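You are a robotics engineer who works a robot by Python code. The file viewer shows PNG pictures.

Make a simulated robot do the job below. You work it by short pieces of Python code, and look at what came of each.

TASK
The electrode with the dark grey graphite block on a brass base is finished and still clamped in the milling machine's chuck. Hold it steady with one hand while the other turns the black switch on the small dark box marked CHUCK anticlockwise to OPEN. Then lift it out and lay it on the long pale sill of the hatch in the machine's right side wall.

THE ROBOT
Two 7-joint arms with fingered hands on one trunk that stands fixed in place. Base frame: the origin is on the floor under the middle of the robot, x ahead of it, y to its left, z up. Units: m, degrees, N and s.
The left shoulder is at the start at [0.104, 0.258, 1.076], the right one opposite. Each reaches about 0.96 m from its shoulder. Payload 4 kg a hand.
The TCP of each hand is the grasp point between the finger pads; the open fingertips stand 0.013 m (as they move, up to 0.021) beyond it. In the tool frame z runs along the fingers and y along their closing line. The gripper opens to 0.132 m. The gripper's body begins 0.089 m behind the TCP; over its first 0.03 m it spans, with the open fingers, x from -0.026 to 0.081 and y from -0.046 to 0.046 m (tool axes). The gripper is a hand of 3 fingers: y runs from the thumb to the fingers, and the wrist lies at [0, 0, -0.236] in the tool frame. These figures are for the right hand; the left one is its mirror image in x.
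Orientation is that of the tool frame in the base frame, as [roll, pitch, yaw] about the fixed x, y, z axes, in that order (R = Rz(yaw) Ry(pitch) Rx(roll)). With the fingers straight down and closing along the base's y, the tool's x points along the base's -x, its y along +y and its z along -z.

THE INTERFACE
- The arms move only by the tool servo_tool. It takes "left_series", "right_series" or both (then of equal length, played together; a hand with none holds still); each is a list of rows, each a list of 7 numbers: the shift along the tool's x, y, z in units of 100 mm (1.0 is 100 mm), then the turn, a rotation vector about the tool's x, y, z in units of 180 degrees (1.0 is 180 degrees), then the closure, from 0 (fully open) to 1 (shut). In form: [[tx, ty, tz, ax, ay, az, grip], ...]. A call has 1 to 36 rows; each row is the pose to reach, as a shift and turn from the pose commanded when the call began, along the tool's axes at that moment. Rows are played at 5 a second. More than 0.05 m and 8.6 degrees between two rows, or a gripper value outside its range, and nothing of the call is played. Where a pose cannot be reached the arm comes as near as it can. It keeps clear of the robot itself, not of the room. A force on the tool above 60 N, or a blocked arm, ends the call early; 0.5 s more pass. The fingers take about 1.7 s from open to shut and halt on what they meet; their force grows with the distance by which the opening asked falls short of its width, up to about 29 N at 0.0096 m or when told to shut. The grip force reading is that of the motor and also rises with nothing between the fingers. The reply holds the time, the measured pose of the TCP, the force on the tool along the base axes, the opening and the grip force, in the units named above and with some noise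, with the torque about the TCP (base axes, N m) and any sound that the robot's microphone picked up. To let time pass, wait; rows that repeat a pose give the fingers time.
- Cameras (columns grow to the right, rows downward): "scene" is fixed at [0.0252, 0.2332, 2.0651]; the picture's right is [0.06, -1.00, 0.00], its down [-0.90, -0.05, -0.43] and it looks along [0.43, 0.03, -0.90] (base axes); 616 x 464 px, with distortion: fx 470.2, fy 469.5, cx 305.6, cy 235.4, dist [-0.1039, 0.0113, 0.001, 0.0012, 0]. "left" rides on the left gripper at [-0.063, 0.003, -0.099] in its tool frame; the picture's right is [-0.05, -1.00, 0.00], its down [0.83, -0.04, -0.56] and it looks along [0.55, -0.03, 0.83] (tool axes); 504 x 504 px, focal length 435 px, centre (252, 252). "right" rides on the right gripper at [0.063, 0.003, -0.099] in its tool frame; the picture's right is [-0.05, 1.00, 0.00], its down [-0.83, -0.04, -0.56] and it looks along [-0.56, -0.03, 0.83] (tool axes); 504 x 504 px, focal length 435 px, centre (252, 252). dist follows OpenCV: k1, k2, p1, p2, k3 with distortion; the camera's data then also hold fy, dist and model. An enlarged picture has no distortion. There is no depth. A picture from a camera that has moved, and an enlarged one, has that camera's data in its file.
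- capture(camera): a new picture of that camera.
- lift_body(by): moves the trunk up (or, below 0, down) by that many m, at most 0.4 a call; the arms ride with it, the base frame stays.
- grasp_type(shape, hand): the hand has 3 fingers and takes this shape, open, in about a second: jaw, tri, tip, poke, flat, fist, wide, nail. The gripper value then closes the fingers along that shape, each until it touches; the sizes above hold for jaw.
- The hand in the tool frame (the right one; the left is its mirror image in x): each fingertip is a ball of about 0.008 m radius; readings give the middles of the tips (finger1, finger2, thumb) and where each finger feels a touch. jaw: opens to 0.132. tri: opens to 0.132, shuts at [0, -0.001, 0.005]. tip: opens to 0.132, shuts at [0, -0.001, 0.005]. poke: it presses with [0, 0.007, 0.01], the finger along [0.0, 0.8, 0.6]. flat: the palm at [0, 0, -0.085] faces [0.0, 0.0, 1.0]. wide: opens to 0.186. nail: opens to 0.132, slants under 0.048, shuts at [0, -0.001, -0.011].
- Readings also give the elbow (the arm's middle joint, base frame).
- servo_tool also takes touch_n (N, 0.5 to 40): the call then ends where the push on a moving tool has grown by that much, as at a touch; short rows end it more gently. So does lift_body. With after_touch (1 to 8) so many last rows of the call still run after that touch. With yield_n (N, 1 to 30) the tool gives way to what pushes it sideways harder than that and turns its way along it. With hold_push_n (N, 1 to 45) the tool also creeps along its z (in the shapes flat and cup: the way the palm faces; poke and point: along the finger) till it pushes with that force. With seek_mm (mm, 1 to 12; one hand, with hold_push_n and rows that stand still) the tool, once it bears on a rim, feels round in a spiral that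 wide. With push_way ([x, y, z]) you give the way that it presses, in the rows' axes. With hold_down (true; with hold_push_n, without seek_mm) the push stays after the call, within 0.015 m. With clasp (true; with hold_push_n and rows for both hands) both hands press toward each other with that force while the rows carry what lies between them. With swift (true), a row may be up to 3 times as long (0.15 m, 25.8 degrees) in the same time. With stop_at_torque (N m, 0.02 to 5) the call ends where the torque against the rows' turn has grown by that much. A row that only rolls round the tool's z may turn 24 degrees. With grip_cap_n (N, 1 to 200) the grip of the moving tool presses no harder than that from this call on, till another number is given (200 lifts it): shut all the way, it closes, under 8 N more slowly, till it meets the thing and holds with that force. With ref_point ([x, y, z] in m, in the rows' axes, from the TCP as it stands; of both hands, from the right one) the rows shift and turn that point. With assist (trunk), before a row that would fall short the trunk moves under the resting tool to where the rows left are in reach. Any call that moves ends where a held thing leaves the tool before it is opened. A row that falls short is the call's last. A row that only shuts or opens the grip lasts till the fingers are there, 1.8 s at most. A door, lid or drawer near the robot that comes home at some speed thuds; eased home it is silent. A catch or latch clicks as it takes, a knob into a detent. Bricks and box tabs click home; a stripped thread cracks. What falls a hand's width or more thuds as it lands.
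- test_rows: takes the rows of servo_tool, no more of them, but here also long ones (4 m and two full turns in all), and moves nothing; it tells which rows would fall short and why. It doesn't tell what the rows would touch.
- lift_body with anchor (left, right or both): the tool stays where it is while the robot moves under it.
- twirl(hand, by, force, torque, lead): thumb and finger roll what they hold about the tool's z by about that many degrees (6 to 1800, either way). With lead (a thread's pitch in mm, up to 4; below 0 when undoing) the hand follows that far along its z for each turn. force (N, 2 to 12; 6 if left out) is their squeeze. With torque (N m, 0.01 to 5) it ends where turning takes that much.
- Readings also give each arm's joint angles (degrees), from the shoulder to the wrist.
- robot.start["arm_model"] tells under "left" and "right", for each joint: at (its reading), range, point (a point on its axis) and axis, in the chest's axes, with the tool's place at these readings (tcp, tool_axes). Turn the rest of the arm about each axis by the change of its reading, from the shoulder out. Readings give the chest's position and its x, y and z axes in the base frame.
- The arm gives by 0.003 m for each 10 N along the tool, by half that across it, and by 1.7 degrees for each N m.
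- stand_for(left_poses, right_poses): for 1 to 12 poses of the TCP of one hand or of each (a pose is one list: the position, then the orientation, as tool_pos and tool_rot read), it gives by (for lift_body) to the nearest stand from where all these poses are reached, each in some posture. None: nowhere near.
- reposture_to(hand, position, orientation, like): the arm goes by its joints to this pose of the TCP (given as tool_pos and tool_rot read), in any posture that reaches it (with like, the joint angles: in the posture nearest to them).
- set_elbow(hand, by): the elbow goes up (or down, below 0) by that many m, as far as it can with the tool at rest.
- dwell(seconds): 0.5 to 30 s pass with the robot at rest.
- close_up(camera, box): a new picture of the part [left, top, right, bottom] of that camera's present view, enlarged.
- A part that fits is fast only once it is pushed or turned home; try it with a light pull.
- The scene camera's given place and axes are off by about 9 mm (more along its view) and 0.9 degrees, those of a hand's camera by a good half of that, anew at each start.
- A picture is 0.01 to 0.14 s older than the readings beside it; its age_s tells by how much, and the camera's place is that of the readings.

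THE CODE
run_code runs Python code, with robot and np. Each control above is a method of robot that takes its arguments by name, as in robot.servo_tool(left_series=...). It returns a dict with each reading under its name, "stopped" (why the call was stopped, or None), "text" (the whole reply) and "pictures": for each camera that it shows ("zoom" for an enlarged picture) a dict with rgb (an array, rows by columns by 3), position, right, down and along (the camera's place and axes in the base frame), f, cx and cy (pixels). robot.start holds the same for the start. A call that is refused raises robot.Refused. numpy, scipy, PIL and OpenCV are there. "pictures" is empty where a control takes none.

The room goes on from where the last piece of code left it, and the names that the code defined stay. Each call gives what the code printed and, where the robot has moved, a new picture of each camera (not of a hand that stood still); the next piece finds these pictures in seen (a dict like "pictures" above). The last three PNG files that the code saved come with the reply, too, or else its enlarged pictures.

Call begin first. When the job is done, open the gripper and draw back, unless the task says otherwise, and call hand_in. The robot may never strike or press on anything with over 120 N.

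Request:
begin()

```text
The code runs in /workdir/runs/start0.
time: 0.0
left_tool_pos: [0.3177, 0.4268, 1.1495]
left_tool_rot: [-179.9, -0.1, 180.0]
left_wrist_force: [-0.5, -0.1, 0.3]
left_torque: [0.0, 0.04, -0.01]
left_finger_gap: 0.1318
left_gripper_force: 0.1
left_shape: jaw
left_fingertips: [[-0.0126, 0.0741, 0.0056], [0.0111, 0.0742, 0.0051], [-0.0004, -0.0746, 0.0036]]
left_joint angles: [61.6, 121.6, -10.2, 112.3, -51.8, 113.8, -75.0]
left_elbow: [0.0059, 0.5492, 1.2179]
right_tool_pos: [0.4108, 0.0571, 1.2215]
right_tool_rot: [-179.9, -0.1, 180.0]
right_wrist_force: [-0.2, -0.2, -0.4]
right_torque: [-0.01, -0.01, 0.01]
right_finger_gap: 0.132
right_gripper_force: 0.1
right_shape: jaw
right_fingertips: [[0.0119, 0.074, 0.0051], [-0.0123, 0.0744, 0.0053], [-0.0002, -0.0747, 0.0035]]
right_joint angles: [141.8, 9.2, -64.2, 91.4, 129.7, -115.1, 9.6]
right_elbow: [0.3744, -0.2816, 1.2835]
trunk travel left (down, up): [-0.125, 0.337]
chest position: [0.0711, 0.0026, 1.0871]
chest axes: [[0.9576, -0.0002, -0.2881], [-0.0004, 1.0, -0.0019], [0.2881, 0.002, 0.9576]]
at 0 s; pictures: scene, right, left
```

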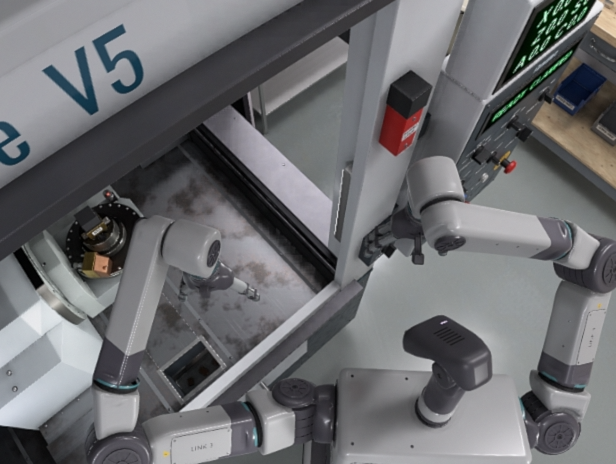

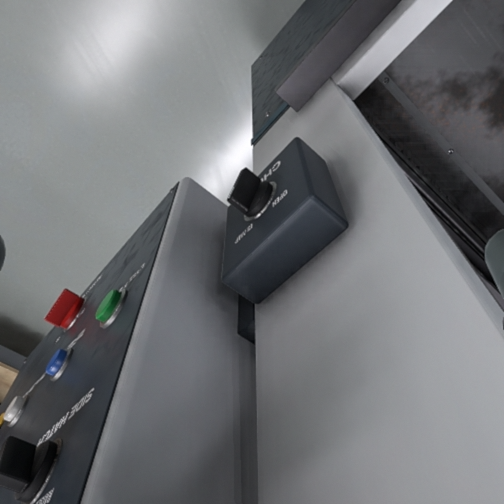

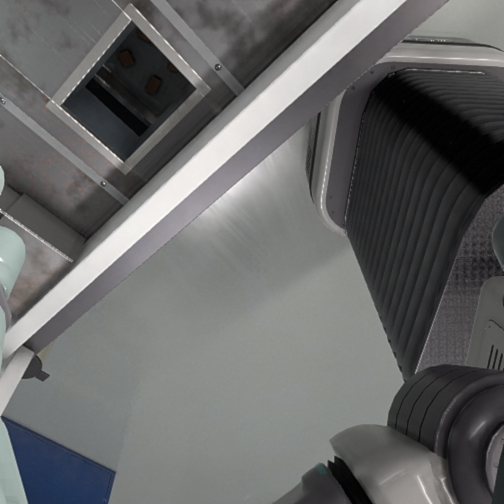

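```python
import json
print({k:(v if k not in('pictures','arm_model','text') else None) for k,v in robot.start.items()})
print(robot.start['arm_model'])
for c,p in robot.start['pictures'].items():
    print(c,{k:v for k,v in p.items() if k!='rgb'})
a=robot.close_up(camera='scene',box=[40,170,180,310])
b=robot.close_up(camera='scene',box=[180,60,400,300])
c=robot.close_up(camera='right',box=[200,120,370,310])
print(a['text'])
print({k:v for k,v in a['pictures']['zoom'].items() if k!='rgb'})
```

```text
{'stopped': None, 'text': None, 'time': 0.0, 'left_tool_pos': [0.3177, 0.4268, 1.1495], 'left_tool_rot': [-179.9, -0.1, 180.0], 'left_wrist_force': [-0.5, -0.1, 0.3], 'left_torque': [0.0, 0.04, -0.01], 'left_finger_gap': 0.1318, 'left_gripper_force': 0.1, 'left_shape': 'jaw', 'left_fingertips': [[-0.0126, 0.0741, 0.0056], [0.0111, 0.0742, 0.0051], [-0.0004, -0.0746, 0.0036]], 'left_joint angles': [61.6, 121.6, -10.2, 112.3, -51.8, 113.8, -75.0], 'left_elbow': [0.0059, 0.5492, 1.2179], 'right_tool_pos': [0.4108, 0.0571, 1.2215], 'right_tool_rot': [-179.9, -0.1, 180.0], 'right_wrist_force': [-0.2, -0.2, -0.4], 'right_torque': [-0.01, -0.01, 0.01], 'right_finger_gap': 0.132, 'right_gripper_force': 0.1, 'right_shape': 'jaw', 'right_fingertips': [[0.0119, 0.074, 0.0051], [-0.0123, 0.0744, 0.0053], [-0.0002, -0.0747, 0.0035]], 'right_joint angles': [141.8, 9.2, -64.2, 91.4, 129.7, -115.1, 9.6], 'right_elbow': [0.3744, -0.2816, 1.2835], 'trunk travel left (down, up)': [-0.125, 0.337], 'chest position': [0.0711, 0.0026, 1.0871], 'chest axes': [[0.9576, -0.0002, -0.2881], [-0.0004, 1.0, -0.0019], [0.2881, 0.002, 0.9576]], 'pictures': None, 'arm_model': None}
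{'left': {'at': [61.57, 121.6, -10.2, 112.25, -51.81, 113.77, -75.03], 'range': [[-66.0, 170.0], [-23.0, 147.0], [-147.0, 147.0], [2.0, 144.0], [-164.0, 164.0], [-115.0, 115.0], [-172.0, 172.0]], 'point': [[0.0358, 0.1826, 0.0004], [0.0357, 0.2561, 0.0005], [-0.0114, 0.3428, 0.026], [-0.1024, 0.548, 0.1103], [-0.0219, 0.5457, 0.2036], [0.1466, 0.4226, 0.3613], [0.1626, 0.4227, 0.3086]], 'axis': [[0.0006, -1.0, -0.0018], [0.4729, -0.0014, 0.8811], [0.4622, -0.851, -0.2494], [0.6546, 0.5171, -0.5515], [-0.7287, 0.2374, -0.6423], [0.2466, 0.966, 0.0773], [-0.291, -0.0022, 0.9567]], 'slides': [False, False, False, False, False, False, False], 'tcp': [0.2153, 0.4231, 0.1351], 'tool_axes': [[-0.9567, 0.0, -0.291], [-0.0007, 1.0, 0.0022], [0.291, 0.0022, -0.9567]]}, 'right': {'at': [141.8, 9.22, -64.2, 91.39, 129.69, -115.11, 9.63], 'range': [[-66.0, 170.0], [-23.0, 147.0], [-147.0, 147.0], [2.0, 144.0], [-164.0, 164.0], [-115.0, 115.0], [-172.0, 172.0]], 'point': [[0.036, -0.1867, -0.0003], [0.036, -0.2603, -0.0004], [0.0979, -0.2767, 0.0788], [0.2344, -0.2871, 0.2758], [0.2212, -0.1853, 0.344], [0.2145, 0.0514, 0.4549], [0.2305, 0.0516, 0.4023]], 'axis': [[0.0006, -1.0, -0.0018], [0.7881, 0.0016, -0.6156], [0.6077, -0.1614, 0.7776], [-0.7522, -0.4309, 0.4985], [-0.2692, 0.8915, 0.3643], [0.9432, 0.1676, 0.287], [0.2906, 0.0028, -0.9568]], 'slides': [False, False, False, False, False, False, False], 'tcp': [0.2832, 0.0521, 0.2288], 'tool_axes': [[-0.9568, -0.0004, -0.2907], [-0.0012, 1.0, 0.0026], [0.2906, 0.0028, -0.9568]]}}
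scene {'position': array([0.0252, 0.2332, 2.0651]), 'right': array([ 0.0594, -0.9982,  0.    ]), 'down': array([-0.902 , -0.0537, -0.4284]), 'along': array([ 0.4277,  0.0255, -0.9036]), 'f': 470.2, 'cx': 305.6, 'cy': 235.4, 'fy': 469.5, 'dist': array([-0.1039,  0.0113,  0.001 ,  0.0012,  0.    ]), 'model': 'radial', 'age_s': 0.049}
right {'position': array([0.3472, 0.0589, 1.321 ]), 'right': array([ 0.0517,  0.9987, -0.0025]), 'down': array([ 0.8308, -0.0417,  0.5551]), 'along': array([ 0.5542, -0.0308, -0.8318]), 'f': 435.2, 'cx': 252.0, 'cy': 252.0, 'age_s': 0.021}
left {'position': array([0.3836, 0.4303, 1.2464]), 'right': array([ 5.340e-02, -9.985e-01,  5.000e-04]), 'down': array([-0.8302, -0.0441,  0.5557]), 'along': array([-0.5548, -0.0301, -0.8314]), 'f': 435.2, 'cx': 252.0, 'cy': 252.0, 'age_s': 0.038}
3.17 times; it has an f, cx and cy of its own
{'position': array([0.0252, 0.2332, 2.0651]), 'right': array([ 0.0594, -0.9982,  0.    ]), 'down': array([-0.902 , -0.0537, -0.4284]), 'along': array([ 0.4277,  0.0255, -0.9036]), 'f': 1489.5, 'cx': 946.4, 'cy': 216.3, 'age_s': 0.049}
at 0 s; pictures: 002_zoom.png, 003_zoom.png, 004_zoom.png
```

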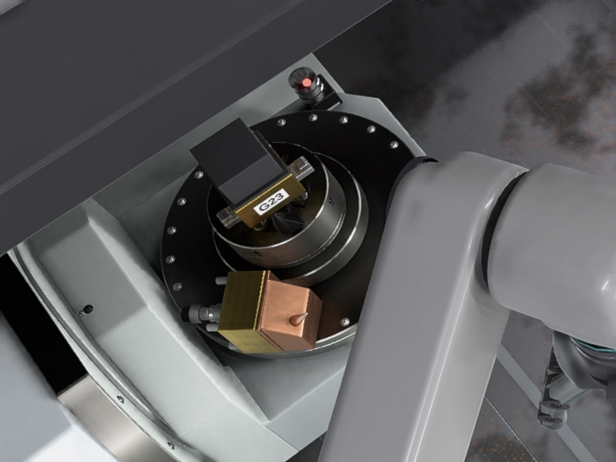

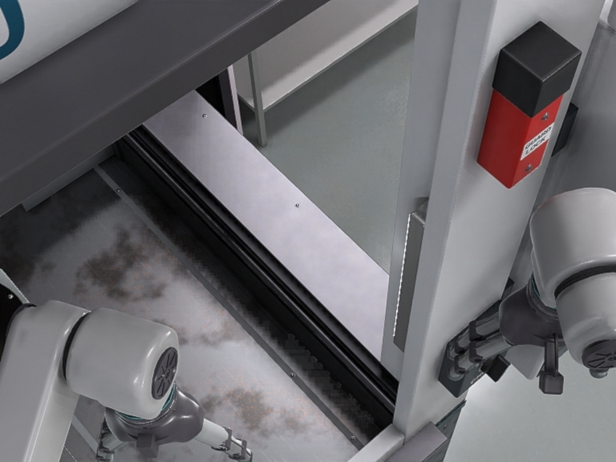

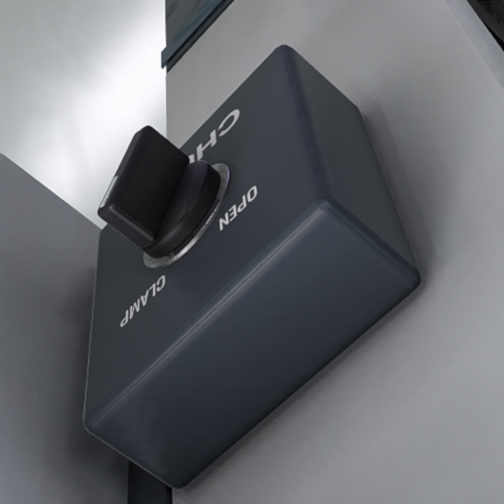

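```python
import cv2
from PIL import Image
from scipy.spatial.transform import Rotation as Rot
np.set_printoptions(precision=4,suppress=True,linewidth=150)
def ray(cam,u,v):
    if 'dist' in cam and cam['dist'] is not None:
        K=np.array([[cam['f'],0,cam['cx']],[0,cam.get('fy',cam['f']),cam['cy']],[0,0,1]])
        x,y=cv2.undistortPoints(np.array([[[u,v]]],float),K,np.array(cam['dist'],float))[0,0]
    else:
        x=(u-cam['cx'])/cam['f'];y=(v-cam['cy'])/cam['f']
    d=np.array(cam['along'])+x*np.array(cam['right'])+y*np.array(cam['down'])
    return np.array(cam['position'],float),d/np.linalg.norm(d)
def proj(cam,P):
    q=np.array(P,float)-cam['position']
    x,y,z=q@cam['right'],q@cam['down'],q@cam['along']
    x/=z;y/=z
    if 'dist' in cam and cam['dist'] is not None:
        k1,k2,p1,p2,k3=cam['dist'];r2=x*x+y*y;g=1+k1*r2+k2*r2*r2+k3*r2**3
        x,y=x*g+2*p1*x*y+p2*(r2+2*x*x),y*g+p1*(r2+2*y*y)+2*p2*x*y
    return np.array([cam['cx']+cam['f']*x,cam['cy']+cam.get('fy',cam['f'])*y])
def tri(obs):
    A=np.zeros((3,3));b=np.zeros(3);rs=[ray(*o) for o in obs]
    for o,d in rs:
        M=np.eye(3)-np.outer(d,d);A+=M;b+=M@o
    P=np.linalg.solve(A,b)
    return P,[round(float(np.linalg.norm(np.cross(P-o,d))),4) for o,d in rs]
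def onz(cam,u,v,z):
    o,d=ray(cam,u,v);return o+d*(z-o[2])/d[2]
def onplane(cam,u,v,p,n):
    o,d=ray(cam,u,v);return o+d*((np.array(p)-o)@n)/(d@n)
S0=robot.start['pictures']['scene'];R0=robot.start['pictures']['right'];L0=robot.start['pictures']['left']
Z1=a['pictures']['zoom'];Z2=b['pictures']['zoom'];Z3=c['pictures']['zoom']
def up(cam,name,s=2,box=None):
    im=Image.fromarray(np.asarray(cam['rgb']).astype('uint8'))
    if box: im=im.crop(box)
    im.resize((int(im.width*s),int(im.height*s)),Image.LANCZOS).save(name)
up(S0,'s.png',2)
d1=robot.close_up(camera='scene',box=[320,190,440,300]);Z4=d1['pictures']['zoom']
d2=robot.close_up(camera='scene',box=[60,185,140,285]);Z5=d2['pictures']['zoom']
up(Z4,'z4.png',1.5);up(Z5,'z5.png',1.5)
for u,v in [(335,283),(180,410),(250,350)]:
    print([onz(S0,u,v,z) for z in (0.7,0.8,0.9,1.0)])
```

```text
[array([0.5151, 0.1721, 0.7   ]), array([0.4792, 0.1765, 0.8   ]), array([0.4433, 0.181 , 0.9   ]), array([0.4074, 0.1855, 1.    ])]
[array([0.113 , 0.5891, 0.7   ]), array([0.1066, 0.563 , 0.8   ]), array([0.1002, 0.537 , 0.9   ]), array([0.0937, 0.5109, 1.    ])]
[array([0.2943, 0.4109, 0.7   ]), array([0.2745, 0.3979, 0.8   ]), array([0.2548, 0.3848, 0.9   ]), array([0.2351, 0.3718, 1.    ])]
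at 0 s; pictures: s.png, z4.png, z5.png
```

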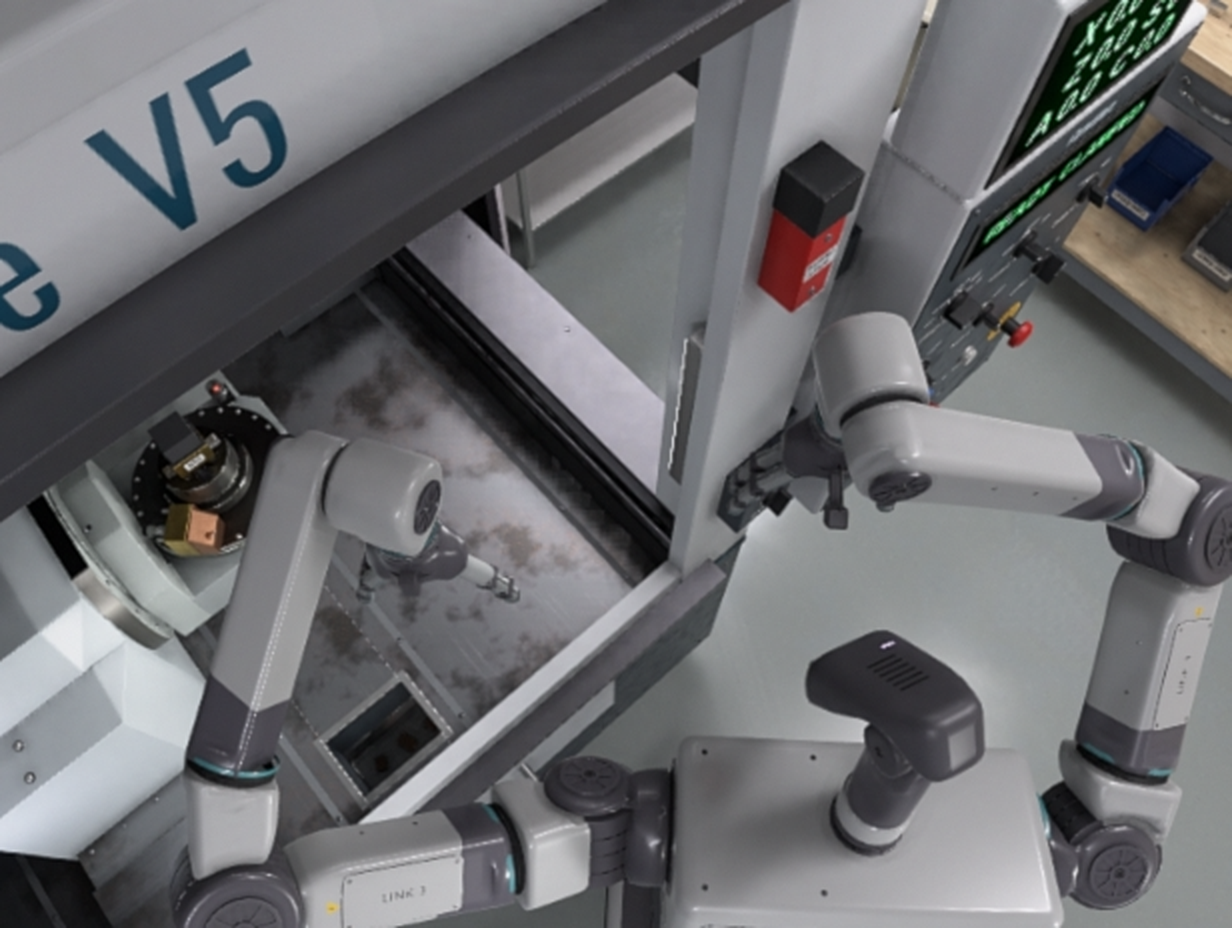

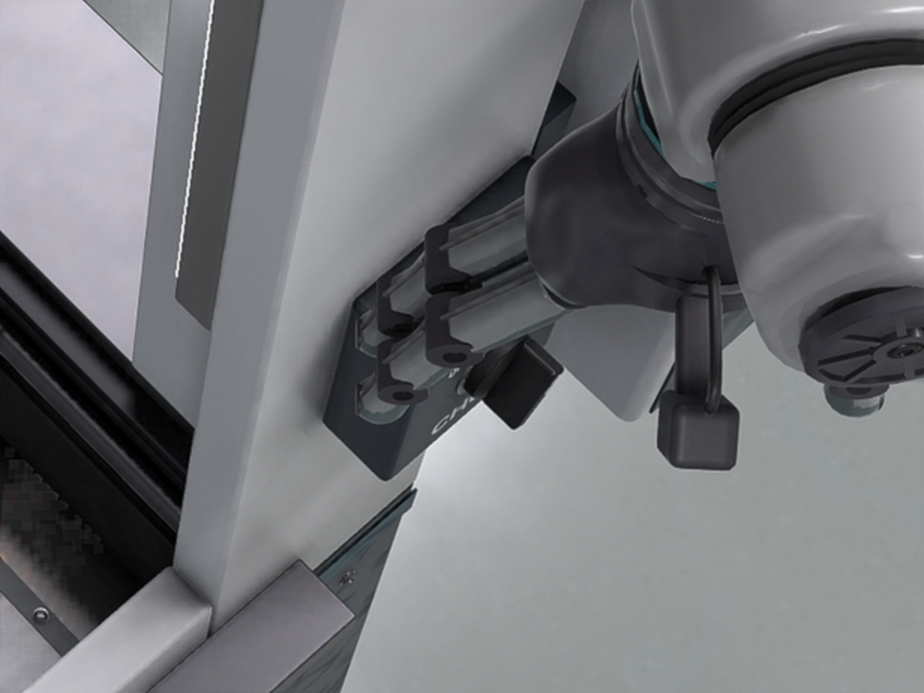

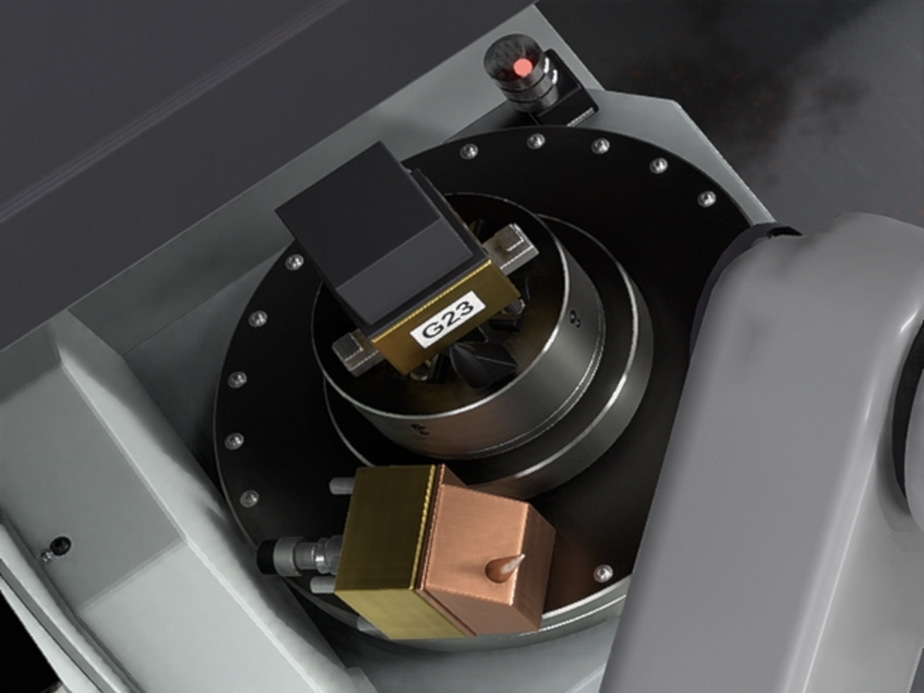

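```python
s=1.5
pts={'blf':((385,480),(287,45)),'blb':((322,420),(358,108)),'tlb':((355,298),(420,280)),'trb':((530,157),(175,490)),'knob_top':((563,370),(100,210)),'knob_bot':((516,430),(145,125))}
for k,(p,q) in pts.items():
    print(k,tri([(Z4,p[0]/s,p[1]/s),(Z3,*q)]))
# post / sill corner
print('sillcorner',tri([(Z4,300/s,558/s),(R0,276,92)]))
print('sillcorner2',tri([(Z4,355/s,615/s),(R0,276,92)]), tri([(Z4,300/s,558/s),(R0,297,111)]))
print('sill post',tri([(Z4,175/s,567/s),(R0,353,101)]),tri([(Z4,212/s,607/s),(R0,331,77)]))
# drain corners
d=robot.close_up(camera='scene',box=[140,310,260,420]);Z6=d['pictures']['zoom'];up(Z6,'z6.png',1.5);up(L0,'l0.png',2);up(R0,'r0.png',2)
```

```text
blf (array([0.4907, 0.0953, 0.9095]), [0.0005, 0.0005])
blb (array([0.517 , 0.1222, 0.9084]), [0.0007, 0.0007])
tlb (array([0.5155, 0.1222, 1.0371]), [0.0005, 0.0005])
trb (array([0.5746, 0.0528, 1.0527]), [0.0038, 0.0038])
knob_top (array([0.5271, 0.0269, 0.9578]), [0.0021, 0.0021])
knob_bot (array([0.5118, 0.0422, 0.9243]), [0.0005, 0.0005])
sillcorner (array([0.5124, 0.0979, 0.7073]), [0.022, 0.022])
sillcorner2 (array([0.4986, 0.0841, 0.7078]), [0.003, 0.003]) (array([0.525 , 0.112 , 0.7111]), [0.0029, 0.0029])
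sill post (array([0.4989, 0.1762, 0.7649]), [0.0009, 0.0009]) (array([0.4783, 0.1537, 0.7513]), [0.0083, 0.0083])
at 0 s; pictures: z6.png, l0.png, r0.png
```

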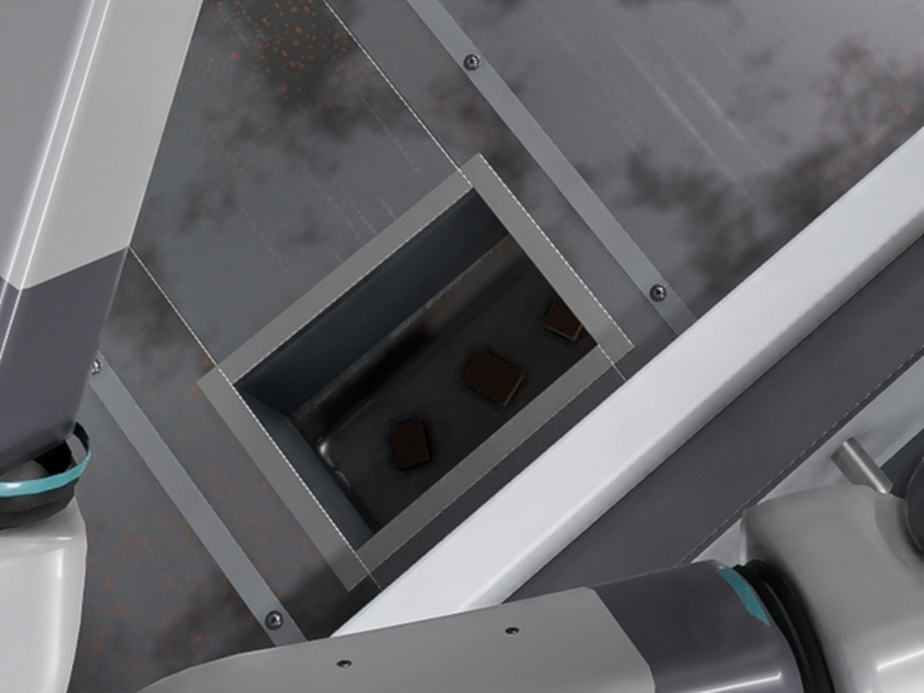

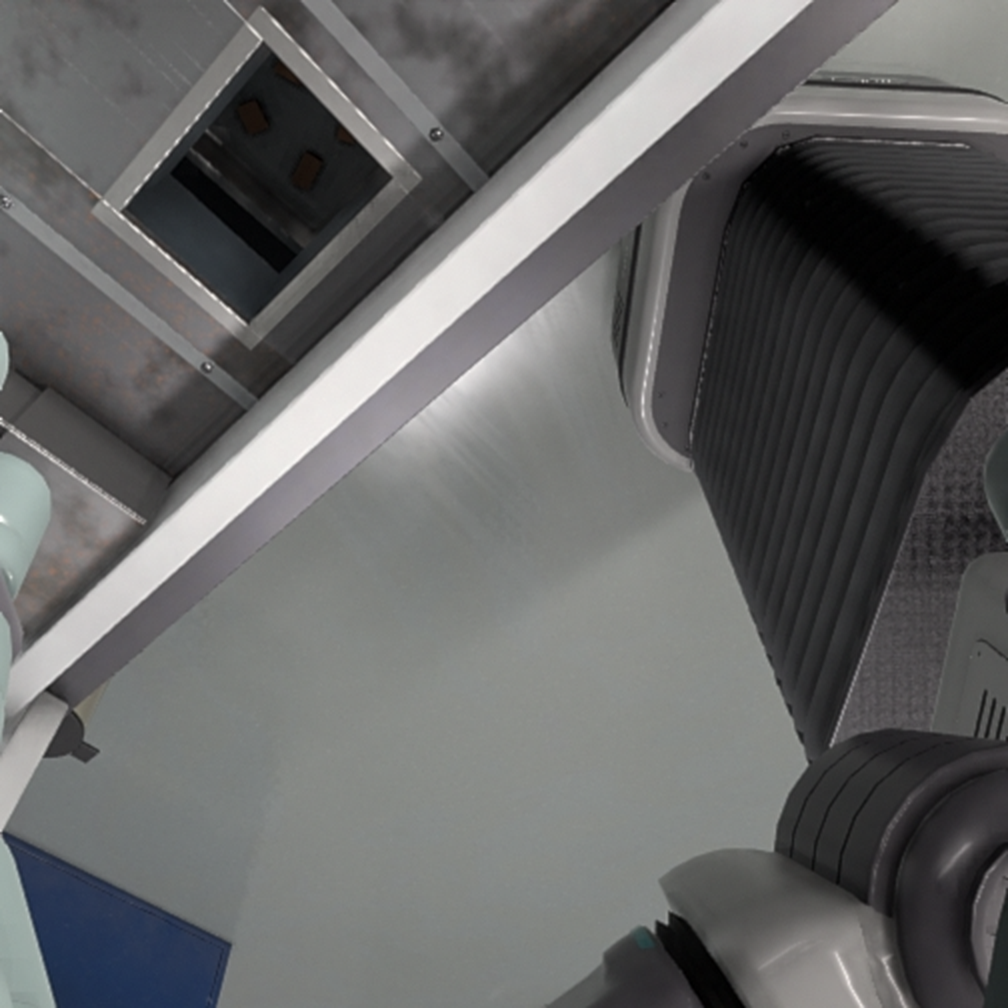

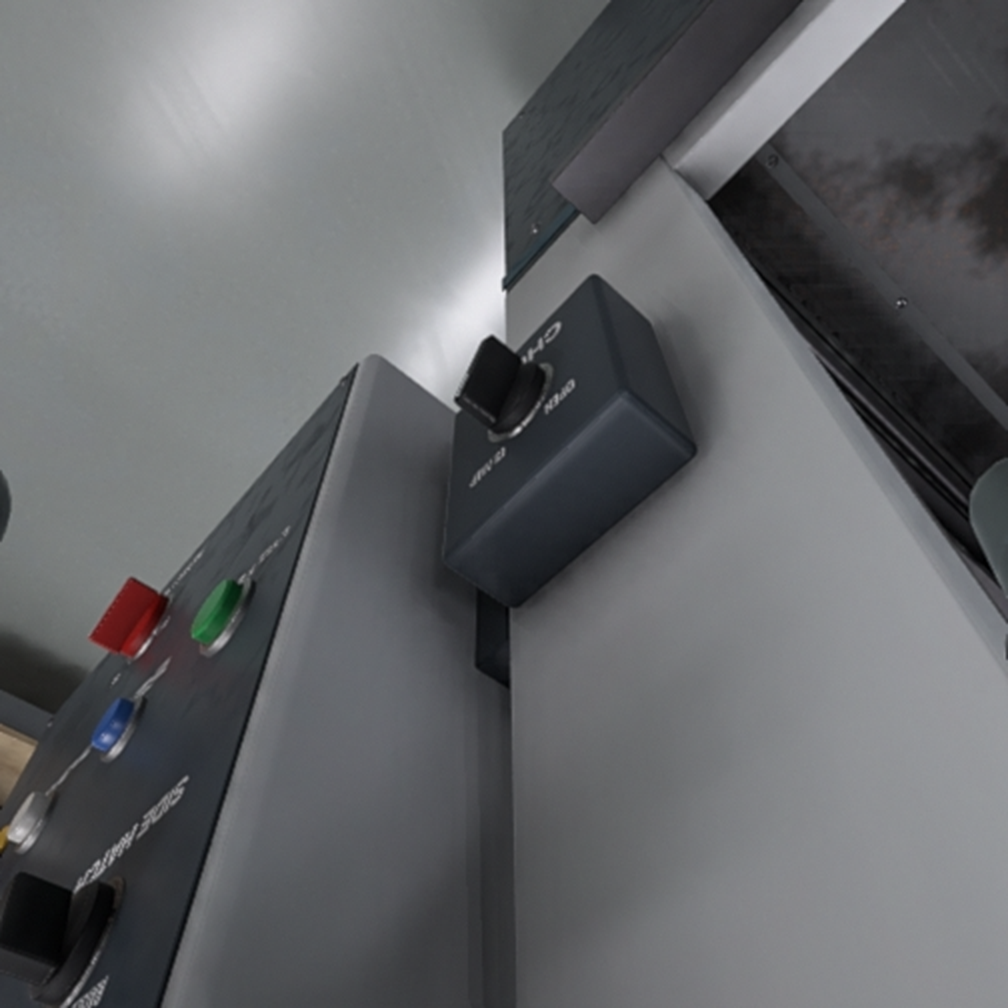

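```python
ang=np.radians(44.0)
EY=np.array([np.cos(ang),np.sin(ang),0]);EX=np.array([np.sin(ang),-np.cos(ang),0]);EZ=np.array([0,0,1.])
O=np.array([0.4783,0.1537,0])
def M(p): q=np.array(p)-O; return np.array([q@EX,q@EY,q[2]])
def B(m): return O+m[0]*EX+m[1]*EY+m[2]*EZ
def Bd(m): return m[0]*EX+m[1]*EY+m[2]*EZ
def Md(q): return np.array([q@EX,q@EY,q[2]])
for uv in [(0,261),(200,122),(370,12),(0,188),(300,0)]:
    print(uv,[M(onplane(S0,*uv,O+EY*dy,EY)) for dy in (0,0.03)])
for z in (0.9,0.95,1.0,1.05,1.1):
    print(z,[M(onz(Z5,u/1.5,v/1.5,z)) for u,v in [(276,211),(381,142),(440,218),(335,288)]])
for z in (0.7,0.8,0.9,1.0):
    print(z,[M(onz(Z2,u,v,z)) for u,v in [(143,123),(195,91),(388,275),(380,362)]])
AM=robot.start['arm_model']
st=dict(robot.start)
def upd(r):
    for k,v in r.items():
        if k not in('pictures','text'): st[k]=v
    return r
def rotm(rpy): return Rot.from_euler('xyz',rpy,degrees=True).as_matrix()
def rpy(R): return Rot.from_matrix(R).as_euler('xyz',degrees=True)
def pose(h): return np.array(st[h+'_tool_pos']),rotm(st[h+'_tool_rot'])
def chest(): return np.array(st['chest position']),np.array(st['chest axes']).T
def fk(h,q,ch=None):
    m=AM[h];T=np.eye(4);pts=[]
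    for i in range(7):
        p=np.array(m['point'][i]);a=np.array(m['axis'][i]);a=a/np.linalg.norm(a)
        pts.append(T[:3,:3]@p+T[:3,3])
        Ri=Rot.from_rotvec(a*np.radians(q[i]-m['at'][i])).as_matrix()
        Ti=np.eye(4);Ti[:3,:3]=Ri;Ti[:3,3]=p-Ri@p;T=T@Ti
    tcp=T[:3,:3]@np.array(m['tcp'])+T[:3,3];R=T[:3,:3]@np.array(m['tool_axes']).T
    c,C=ch or chest()
    return c+C@tcp,C@R,np.array([c+C@p for p in pts])
for h in('left','right'):
    p,R,pts=fk(h,st[h+'_joint angles']);print(p,rpy(R));print(pts);print(np.array([M(x) for x in pts]),M(p))
```

```text
(0, 261) [array([-0.4732,  0.    ,  1.7215]), array([-0.4844,  0.03  ,  1.6834])]
(200, 122) [array([-0.2665,  0.    ,  1.7279]), array([-0.2548,  0.03  ,  1.6906])]
(370, 12) [array([-0.0521,  0.    ,  1.7353]), array([-0.0167,  0.03  ,  1.6987])]
(0, 188) [array([-0.429 ,  0.    ,  1.7898]), array([-0.4354,  0.03  ,  1.7593])]
(300, 0) [array([-0.1465,  0.    ,  1.7964]), array([-0.1215,  0.03  ,  1.7666])]
0.9 [array([-0.4784,  0.6328,  0.9   ]), array([-0.4287,  0.6336,  0.9   ]), array([-0.428 ,  0.5852,  0.9   ]), array([-0.4774,  0.5845,  0.9   ])]
0.95 [array([-0.4738,  0.594 ,  0.95  ]), array([-0.4263,  0.5948,  0.95  ]), array([-0.4256,  0.5485,  0.95  ]), array([-0.4728,  0.5478,  0.95  ])]
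1.0 [array([-0.4693,  0.5552,  1.    ]), array([-0.4238,  0.556 ,  1.    ]), array([-0.4232,  0.5117,  1.    ]), array([-0.4683,  0.5111,  1.    ])]
1.05 [array([-0.4647,  0.5164,  1.05  ]), array([-0.4214,  0.5172,  1.05  ]), array([-0.4208,  0.475 ,  1.05  ]), array([-0.4638,  0.4744,  1.05  ])]
1.1 [array([-0.4601,  0.4777,  1.1   ]), array([-0.419 ,  0.4783,  1.1   ]), array([-0.4184,  0.4383,  1.1   ]), array([-0.4593,  0.4377,  1.1   ])]
0.7 [array([0.0626, 0.8167, 0.7   ]), array([0.1859, 0.8148, 0.7   ]), array([0.1968, 0.2589, 0.7   ]), array([0.0742, 0.1427, 0.7   ])]
0.8 [array([0.0308, 0.737 , 0.8   ]), array([0.1451, 0.7353, 0.8   ]), array([0.1552, 0.2202, 0.8   ]), array([0.0415, 0.1124, 0.8   ])]
0.9 [array([-0.001 ,  0.6574,  0.9   ]), array([0.1042, 0.6558, 0.9   ]), array([0.1135, 0.1814, 0.9   ]), array([0.0088, 0.0821, 0.9   ])]
1.0 [array([-0.0329,  0.5777,  1.    ]), array([0.0633, 0.5762, 1.    ]), array([0.0718, 0.1426, 1.    ]), array([-0.0239,  0.0518,  1.    ])]
[0.3157 0.4258 1.1536] [ 179.9595    0.1468 -179.9863]
[[0.1054 0.1852 1.0768]
 [0.1053 0.2587 1.0768]
 [0.0675 0.3455 1.1146]
 [0.0045 0.5508 1.2211]
 [0.1085 0.5486 1.2873]
 [0.3152 0.4256 1.39  ]
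 [0.3153 0.4256 1.3349]]
[[-0.2817 -0.2463  1.0768]
 [-0.3346 -0.1954  1.0768]
 [-0.4233 -0.1623  1.1146]
 [-0.6148 -0.0649  1.2211]
 [-0.541   0.0083  1.2873]
 [-0.3089  0.0716  1.39  ]
 [-0.3088  0.0717  1.3349]] [-0.3086  0.0721  1.1536]
[0.408  0.0553 1.2244] [ 179.9586    0.1468 -179.8969]
[[ 0.1056 -0.1841  1.0768]
 [ 0.1056 -0.2577  1.0768]
 [ 0.1877 -0.2739  1.1349]
 [ 0.3751 -0.2839  1.2842]
 [ 0.3821 -0.1819  1.3531]
 [ 0.4074  0.0551  1.4607]
 [ 0.4076  0.0551  1.4057]]
[[-0.0159 -0.5028  1.0768]
 [ 0.037  -0.5539  1.0768]
 [ 0.1057 -0.5061  1.1349]
 [ 0.2431 -0.3782  1.2842]
 [ 0.1746 -0.3024  1.3531]
 [ 0.0217 -0.1195  1.4607]
 [ 0.0218 -0.1194  1.4057]] [ 0.022  -0.1189  1.2244]
at 0 s; pictures: none, as the robot has not moved
```

```python
print('left post',M(onz(L0,45/2,692/2,0.76)),M(onz(L0,70/2,708/2,0.76)),M(onz(L0,22/2,650/2,0.76)))
print('sill', [M(onz(L0,u/2,v/2,0.76)) for u,v in [(810,0),(720,0),(400,375),(100,645)]])
def Rm(z,x):
    z=np.array(z,float);z/=np.linalg.norm(z);x=np.array(x,float);x-=z*(x@z);x/=np.linalg.norm(x)
    return np.column_stack([x,np.cross(z,x),z])
def ori(pitch,yaw=0,roll=0):
    # pitch: down from the horizontal; yaw: from machine inward, + to the left; roll about tool z
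    R=Rm(EY,-EZ)
    return Rot.from_rotvec(EZ*np.radians(yaw)).as_matrix()@R@Rot.from_euler('y',pitch,degrees=True).as_matrix()@Rot.from_euler('z',roll,degrees=True).as_matrix()
print(Md(ori(30)[:,2]),Md(ori(30)[:,0]),Md(ori(30)[:,1]))
cmd={h:list(pose(h))+[0.0] for h in('left','right')}
def rows_for(h,wps,step=0.03,astep=6.0,start=None):
    p0,R0_,g0=start or cmd[h]
    rows=[];pp,Rp,gp=p0,R0_,g0
    for w in wps:
        p,R=w[0],w[1];g=w[2] if len(w)>2 and w[2] is not None else gp
        rv=Rot.from_matrix(Rp.T@R).as_rotvec()
        n=max(1,int(np.ceil(max(np.linalg.norm(p-pp)/step,np.degrees(np.linalg.norm(rv))/astep)-1e-9)))
        for i in range(1,n+1):
            t=i/n;pi=pp+(p-pp)*t;Ri=Rp@Rot.from_rotvec(rv*t).as_matrix()
            rows.append([float(x) for x in list(R0_.T@(pi-p0)*10)+list(Rot.from_matrix(R0_.T@Ri).as_rotvec()/np.pi)+[gp+(g-gp)*t]])
        pp,Rp,gp=p,R,g
    return rows,(pp,Rp,gp)
def test(h,wps,**k):
    rows,_=rows_for(h,wps,**k)
    r=robot.test_rows(**{h+'_series':rows});print(len(rows),r['text']);return r
from scipy.optimize import least_squares
def ik(h,p,R,q0,w=0.02,ch=None):
    rg=np.array(AM[h]['range']);q0=np.clip(np.array(q0,float),rg[:,0]+.01,rg[:,1]-.01)
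    def f(q):
        pp,RR,_=fk(h,q,ch)
        return np.r_[(pp-p)*100,Rot.from_matrix(R.T@RR).as_rotvec()*30,(q-q0)*w*0.1]
    s=least_squares(f,q0,bounds=(rg[:,0],rg[:,1]))
    return s.x,np.linalg.norm(s.fun[:6])
r=test('left',[(B((-0.42,0.22,1.2)),ori(35))])
print({k:v for k,v in r.items() if k!='text'})
```

```text
left post [-0.8661 -0.0196  0.76  ] [-0.8668 -0.0427  0.76  ] [-0.8401  0.017   0.76  ]
sill [array([-0.1731,  0.003 ,  0.76  ]), array([-0.206 ,  0.0316,  0.76  ]), array([-0.4634, -0.0083,  0.76  ]), array([-0.7912, -0.0187,  0.76  ])]
[ 0.     0.866 -0.5  ] [-0.    -0.5   -0.866] [-1. -0.  0.]
12 every row is in reach
left fingertips at the last pose, as now bent (base frame): [[0.301, 0.669, 1.209], [0.291, 0.66, 1.189], [0.399, 0.557, 1.2]]
{'stopped': None, 'every row is in reach': '', 'left fingertips at the last pose, as now bent (base frame)': [[0.301, 0.669, 1.209], [0.291, 0.66, 1.189], [0.399, 0.557, 1.2]], 'pictures': {}}
at 0 s; pictures: scene
```

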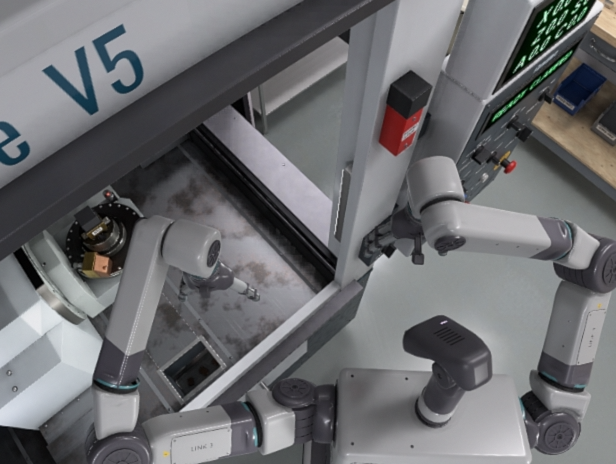

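```python
def show(h):
    p,R=pose(h)
    print(h,'M',M(p),'z',Md(R[:,2]),'x',Md(R[:,0]),'F',Md(np.array(st[h+'_wrist_force'])),'T',Md(np.array(st[h+'_torque'])),'gap',st[h+'_finger_gap'],'gf',st[h+'_gripper_force'])
    print('   q',st[h+'_joint angles'],'elbow',M(st[h+'_elbow']),'err',np.round(np.linalg.norm(p-cmd[h][0]),4),np.round(np.degrees(Rot.from_matrix(R.T@cmd[h][1]).magnitude()),2),'t',st['time'])
def move(h,wps,step=0.03,astep=6.0,verbose=False,**kw):
    rows,end=rows_for(h,wps,step,astep)
    assert len(rows)<=36,len(rows)
    r=upd(robot.servo_tool(**{h+'_series':rows},**kw))
    if r['stopped']:
        print('STOPPED',r['stopped']);p,R=pose(h);cmd[h]=[p,R,end[2]]
    else: cmd[h]=list(end)
    if verbose: print(r['text'])
    show(h);return r
r=move('left',[(B((-0.38,0.2,1.2)),ori(35))],verbose=True)
```

```text
time: 3.5
left_tool_pos: [0.3582, 0.5663, 1.2017]
left_tool_rot: [-179.9, 54.9, -136.0]
left_wrist_force: [0.0, 0.1, 0.0]
left_torque: [0.01, 0.03, -0.01]
left_finger_gap: 0.1318
left_gripper_force: 0.1
left_shape: jaw
left_fingertips: [[-0.0126, 0.0741, 0.0056], [0.0111, 0.0742, 0.0051], [-0.0004, -0.0746, 0.0036]]
left_joint angles: [91.1, 133.1, -27.3, 124.7, -88.5, 84.2, -45.8]
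left_elbow: [-0.1042, 0.5154, 1.1596]
right_tool_pos: [0.4106, 0.0566, 1.2215]
right_tool_rot: [-179.9, -0.1, 180.0]
right_wrist_force: [1.2, -0.6, -0.4]
right_torque: [0.03, -0.02, 0.01]
right_finger_gap: 0.132
right_gripper_force: 0.1
right_shape: jaw
right_fingertips: [[0.0119, 0.074, 0.0051], [-0.0123, 0.0744, 0.0053], [-0.0002, -0.0747, 0.0035]]
right_joint angles: [141.6, 9.3, -64.3, 91.4, 129.7, -115.1, 9.5]
right_elbow: [0.3743, -0.287, 1.2823]
left joints allow a turn about the tool's z of: [120.0, -220.0]
trunk travel left (down, up): [-0.125, 0.337]
chest position: [0.0684, 0.0024, 1.0863]
chest axes: [[0.958, -0.0005, -0.2868], [0.0, 1.0, -0.0019], [0.2868, 0.0018, 0.958]]
left M [-0.3802  0.2002  1.2017] z [ 0.0017  0.8181 -0.575 ] x [-0.     -0.575  -0.8181] F [-0.0719  0.0695  0.    ] T [-0.0146  0.028  -0.01  ] gap 0.1318 gf 0.1
   q [91.1, 133.1, -27.3, 124.7, -88.5, 84.2, -45.8] elbow [-0.6648 -0.1678  1.1596] err 0.0017 0.14 t 3.5
at 4 s; pictures: scene, left
```

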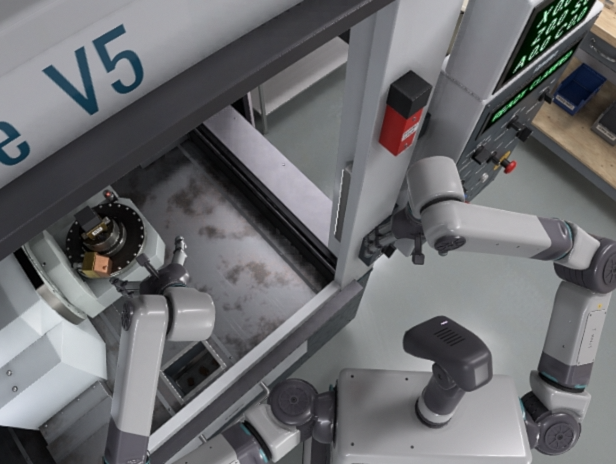

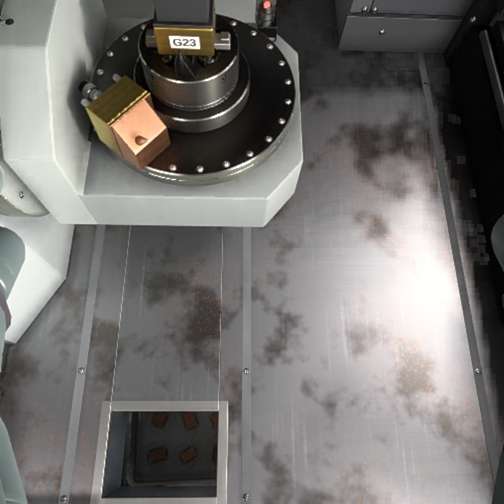

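```python
L1=seen['left'];S1=seen['scene']
ZL1=robot.close_up(camera='left',box=[70,0,270,200])['pictures']['zoom'];up(ZL1,'zl1.png',2)
r=move('left',[(B((-0.38,0.22,1.16)),ori(0))])
L2=robot.capture(camera='left')['pictures']['left'];up(L2,'l2.png',2)
```

```text
left M [-0.3797  0.2164  1.1742] z [ 0.0036  0.9845 -0.1754] x [ 0.0012 -0.1754 -0.9845] F [-0.7617 -0.9327  0.    ] T [ 0.0355 -0.0065  0.    ] gap 0.1318 gf 0.1
   q [98.5, 147.0, -41.4, 143.8, -113.3, 57.3, -29.2] elbow [-0.6661 -0.2512  1.1369] err 0.0146 10.1 t 5.7
at 6 s; pictures: scene, left, zl1.png, l2.png
```

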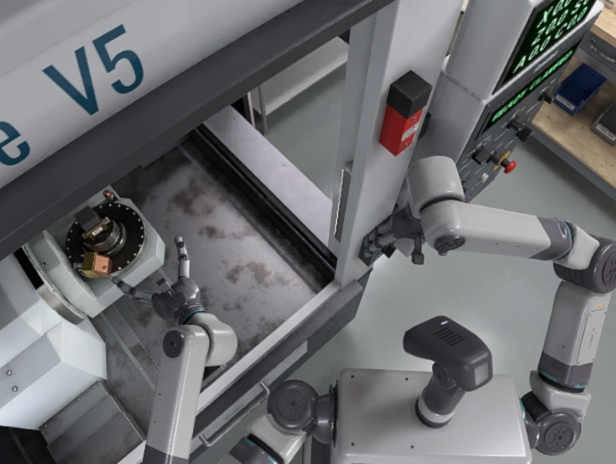

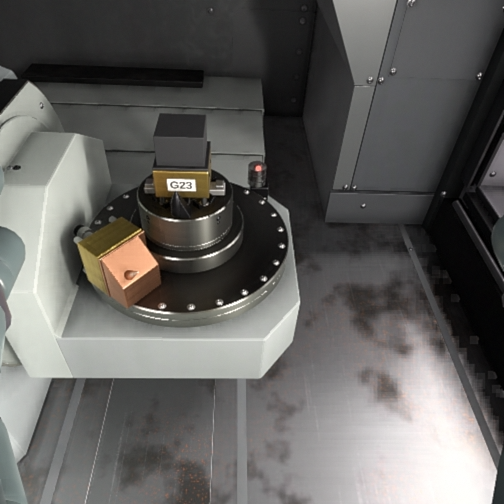

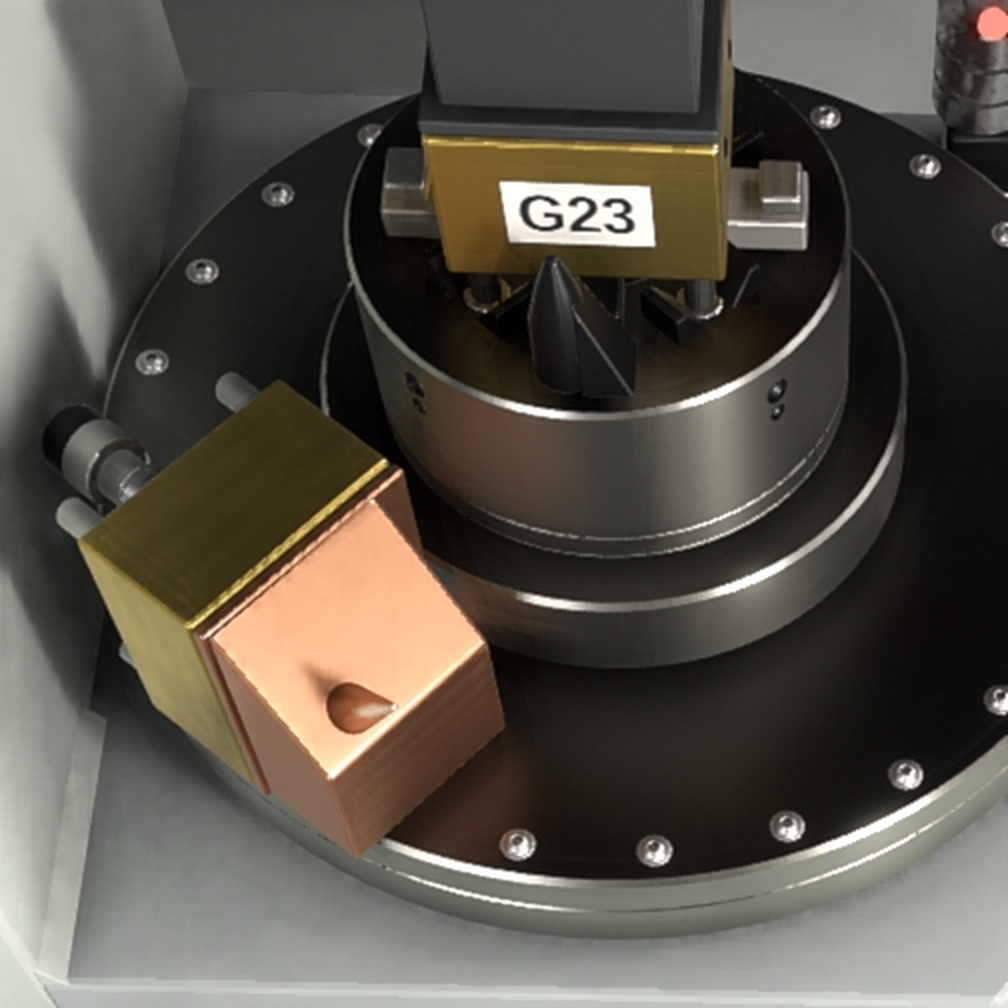

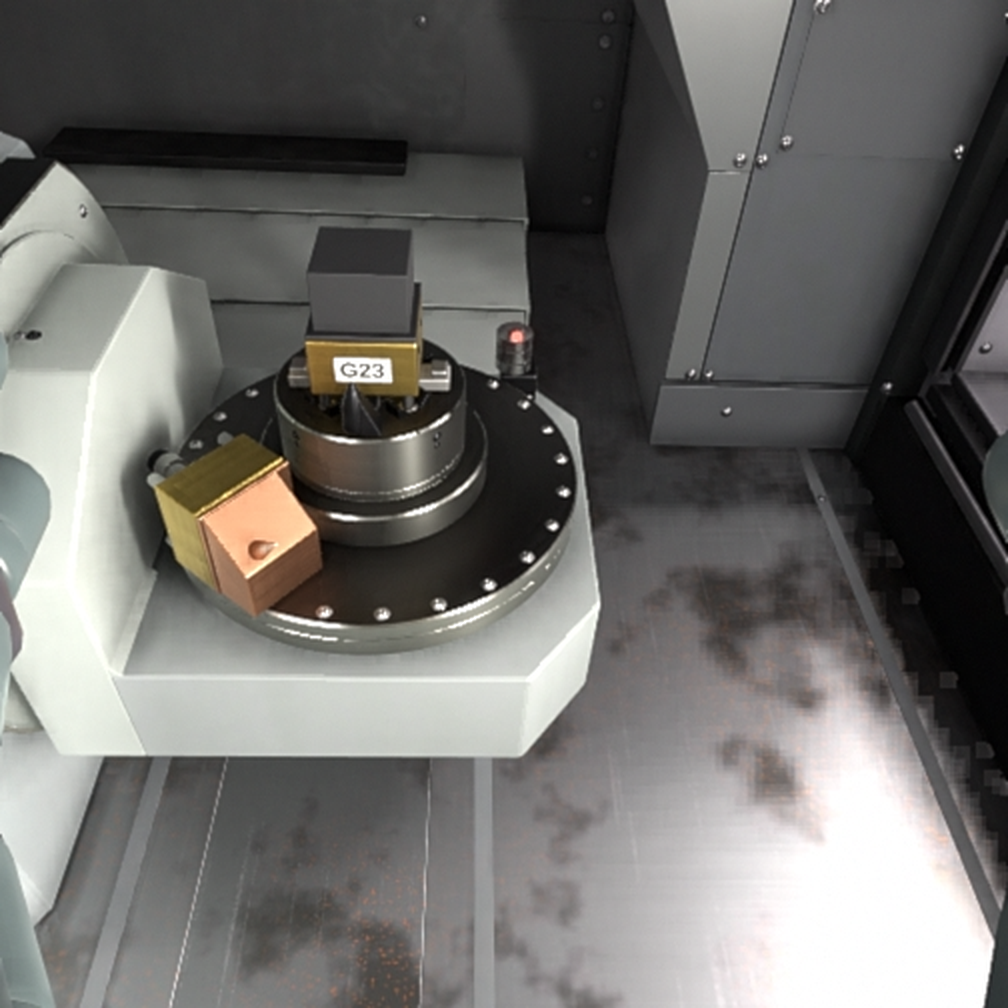

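```python
print(r['text'])
ZL2=robot.close_up(camera='left',box=[125,105,245,225])['pictures']['zoom'];up(ZL2,'zl2.png',2)
t=robot.test_rows(left_series=[[0,0,0,0,0,0,0]]);print(t['text'])
p,R=pose('left');print([p+R@np.array(x) for x in st['left_fingertips']])
p,R,_=cmd['left'];print([p+R@np.array(x) for x in st['left_fingertips']])
```

```text
time: 5.7
left_tool_pos: [0.3702, 0.5772, 1.1742]
left_tool_rot: [-179.4, 79.9, -135.6]
left_wrist_force: [-1.2, -0.1, 0.0]
left_torque: [0.02, -0.03, 0.0]
left_finger_gap: 0.1318
left_gripper_force: 0.1
left_shape: jaw
left_fingertips: [[-0.0126, 0.0741, 0.0056], [0.0111, 0.0742, 0.0051], [-0.0004, -0.0746, 0.0036]]
left_joint angles: [98.5, 147.0, -41.4, 143.8, -113.3, 57.3, -29.2]
left_elbow: [-0.1651, 0.4584, 1.1369]
left hand out of reach, approached as far as the arm can: row 5 (row 5: joint 2, 4 at its end (1 is at the shoulder); short by 0.006 m and 4.0 degrees)
right_tool_pos: [0.411, 0.0573, 1.2214]
right_tool_rot: [-179.9, -0.1, 180.0]
right_wrist_force: [-0.2, 0.1, 0.8]
right_torque: [0.01, 0.01, -0.03]
right_finger_gap: 0.132
right_gripper_force: 0.1
right_shape: jaw
right_fingertips: [[0.0119, 0.074, 0.0051], [-0.0123, 0.0744, 0.0053], [-0.0002, -0.0747, 0.0035]]
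right_joint angles: [141.7, 9.1, -64.3, 91.2, 129.6, -115.2, 9.5]
right_elbow: [0.3759, -0.2838, 1.283]
left joints allow a turn about the tool's z of: [140.0, -210.0]
trunk travel left (down, up): [-0.125, 0.337]
chest position: [0.069, 0.0021, 1.0866]
chest axes: [[0.9578, -0.0005, -0.2875], [0.0, 1.0, -0.0018], [0.2875, 0.0017, 0.9578]]
every row is in reach
left fingertips at the last pose, as now bent (base frame): [[0.322, 0.634, 1.185], [0.319, 0.631, 1.161], [0.423, 0.525, 1.173]]
[array([0.3245, 0.636 , 1.1855]), array([0.3211, 0.6329, 1.1622]), array([0.4245, 0.5259, 1.1741])]
[array([0.3251, 0.6371, 1.1726]), array([0.3247, 0.6368, 1.1489]), array([0.427 , 0.5287, 1.1604])]
at 6 s; pictures: scene, zl2.png
```

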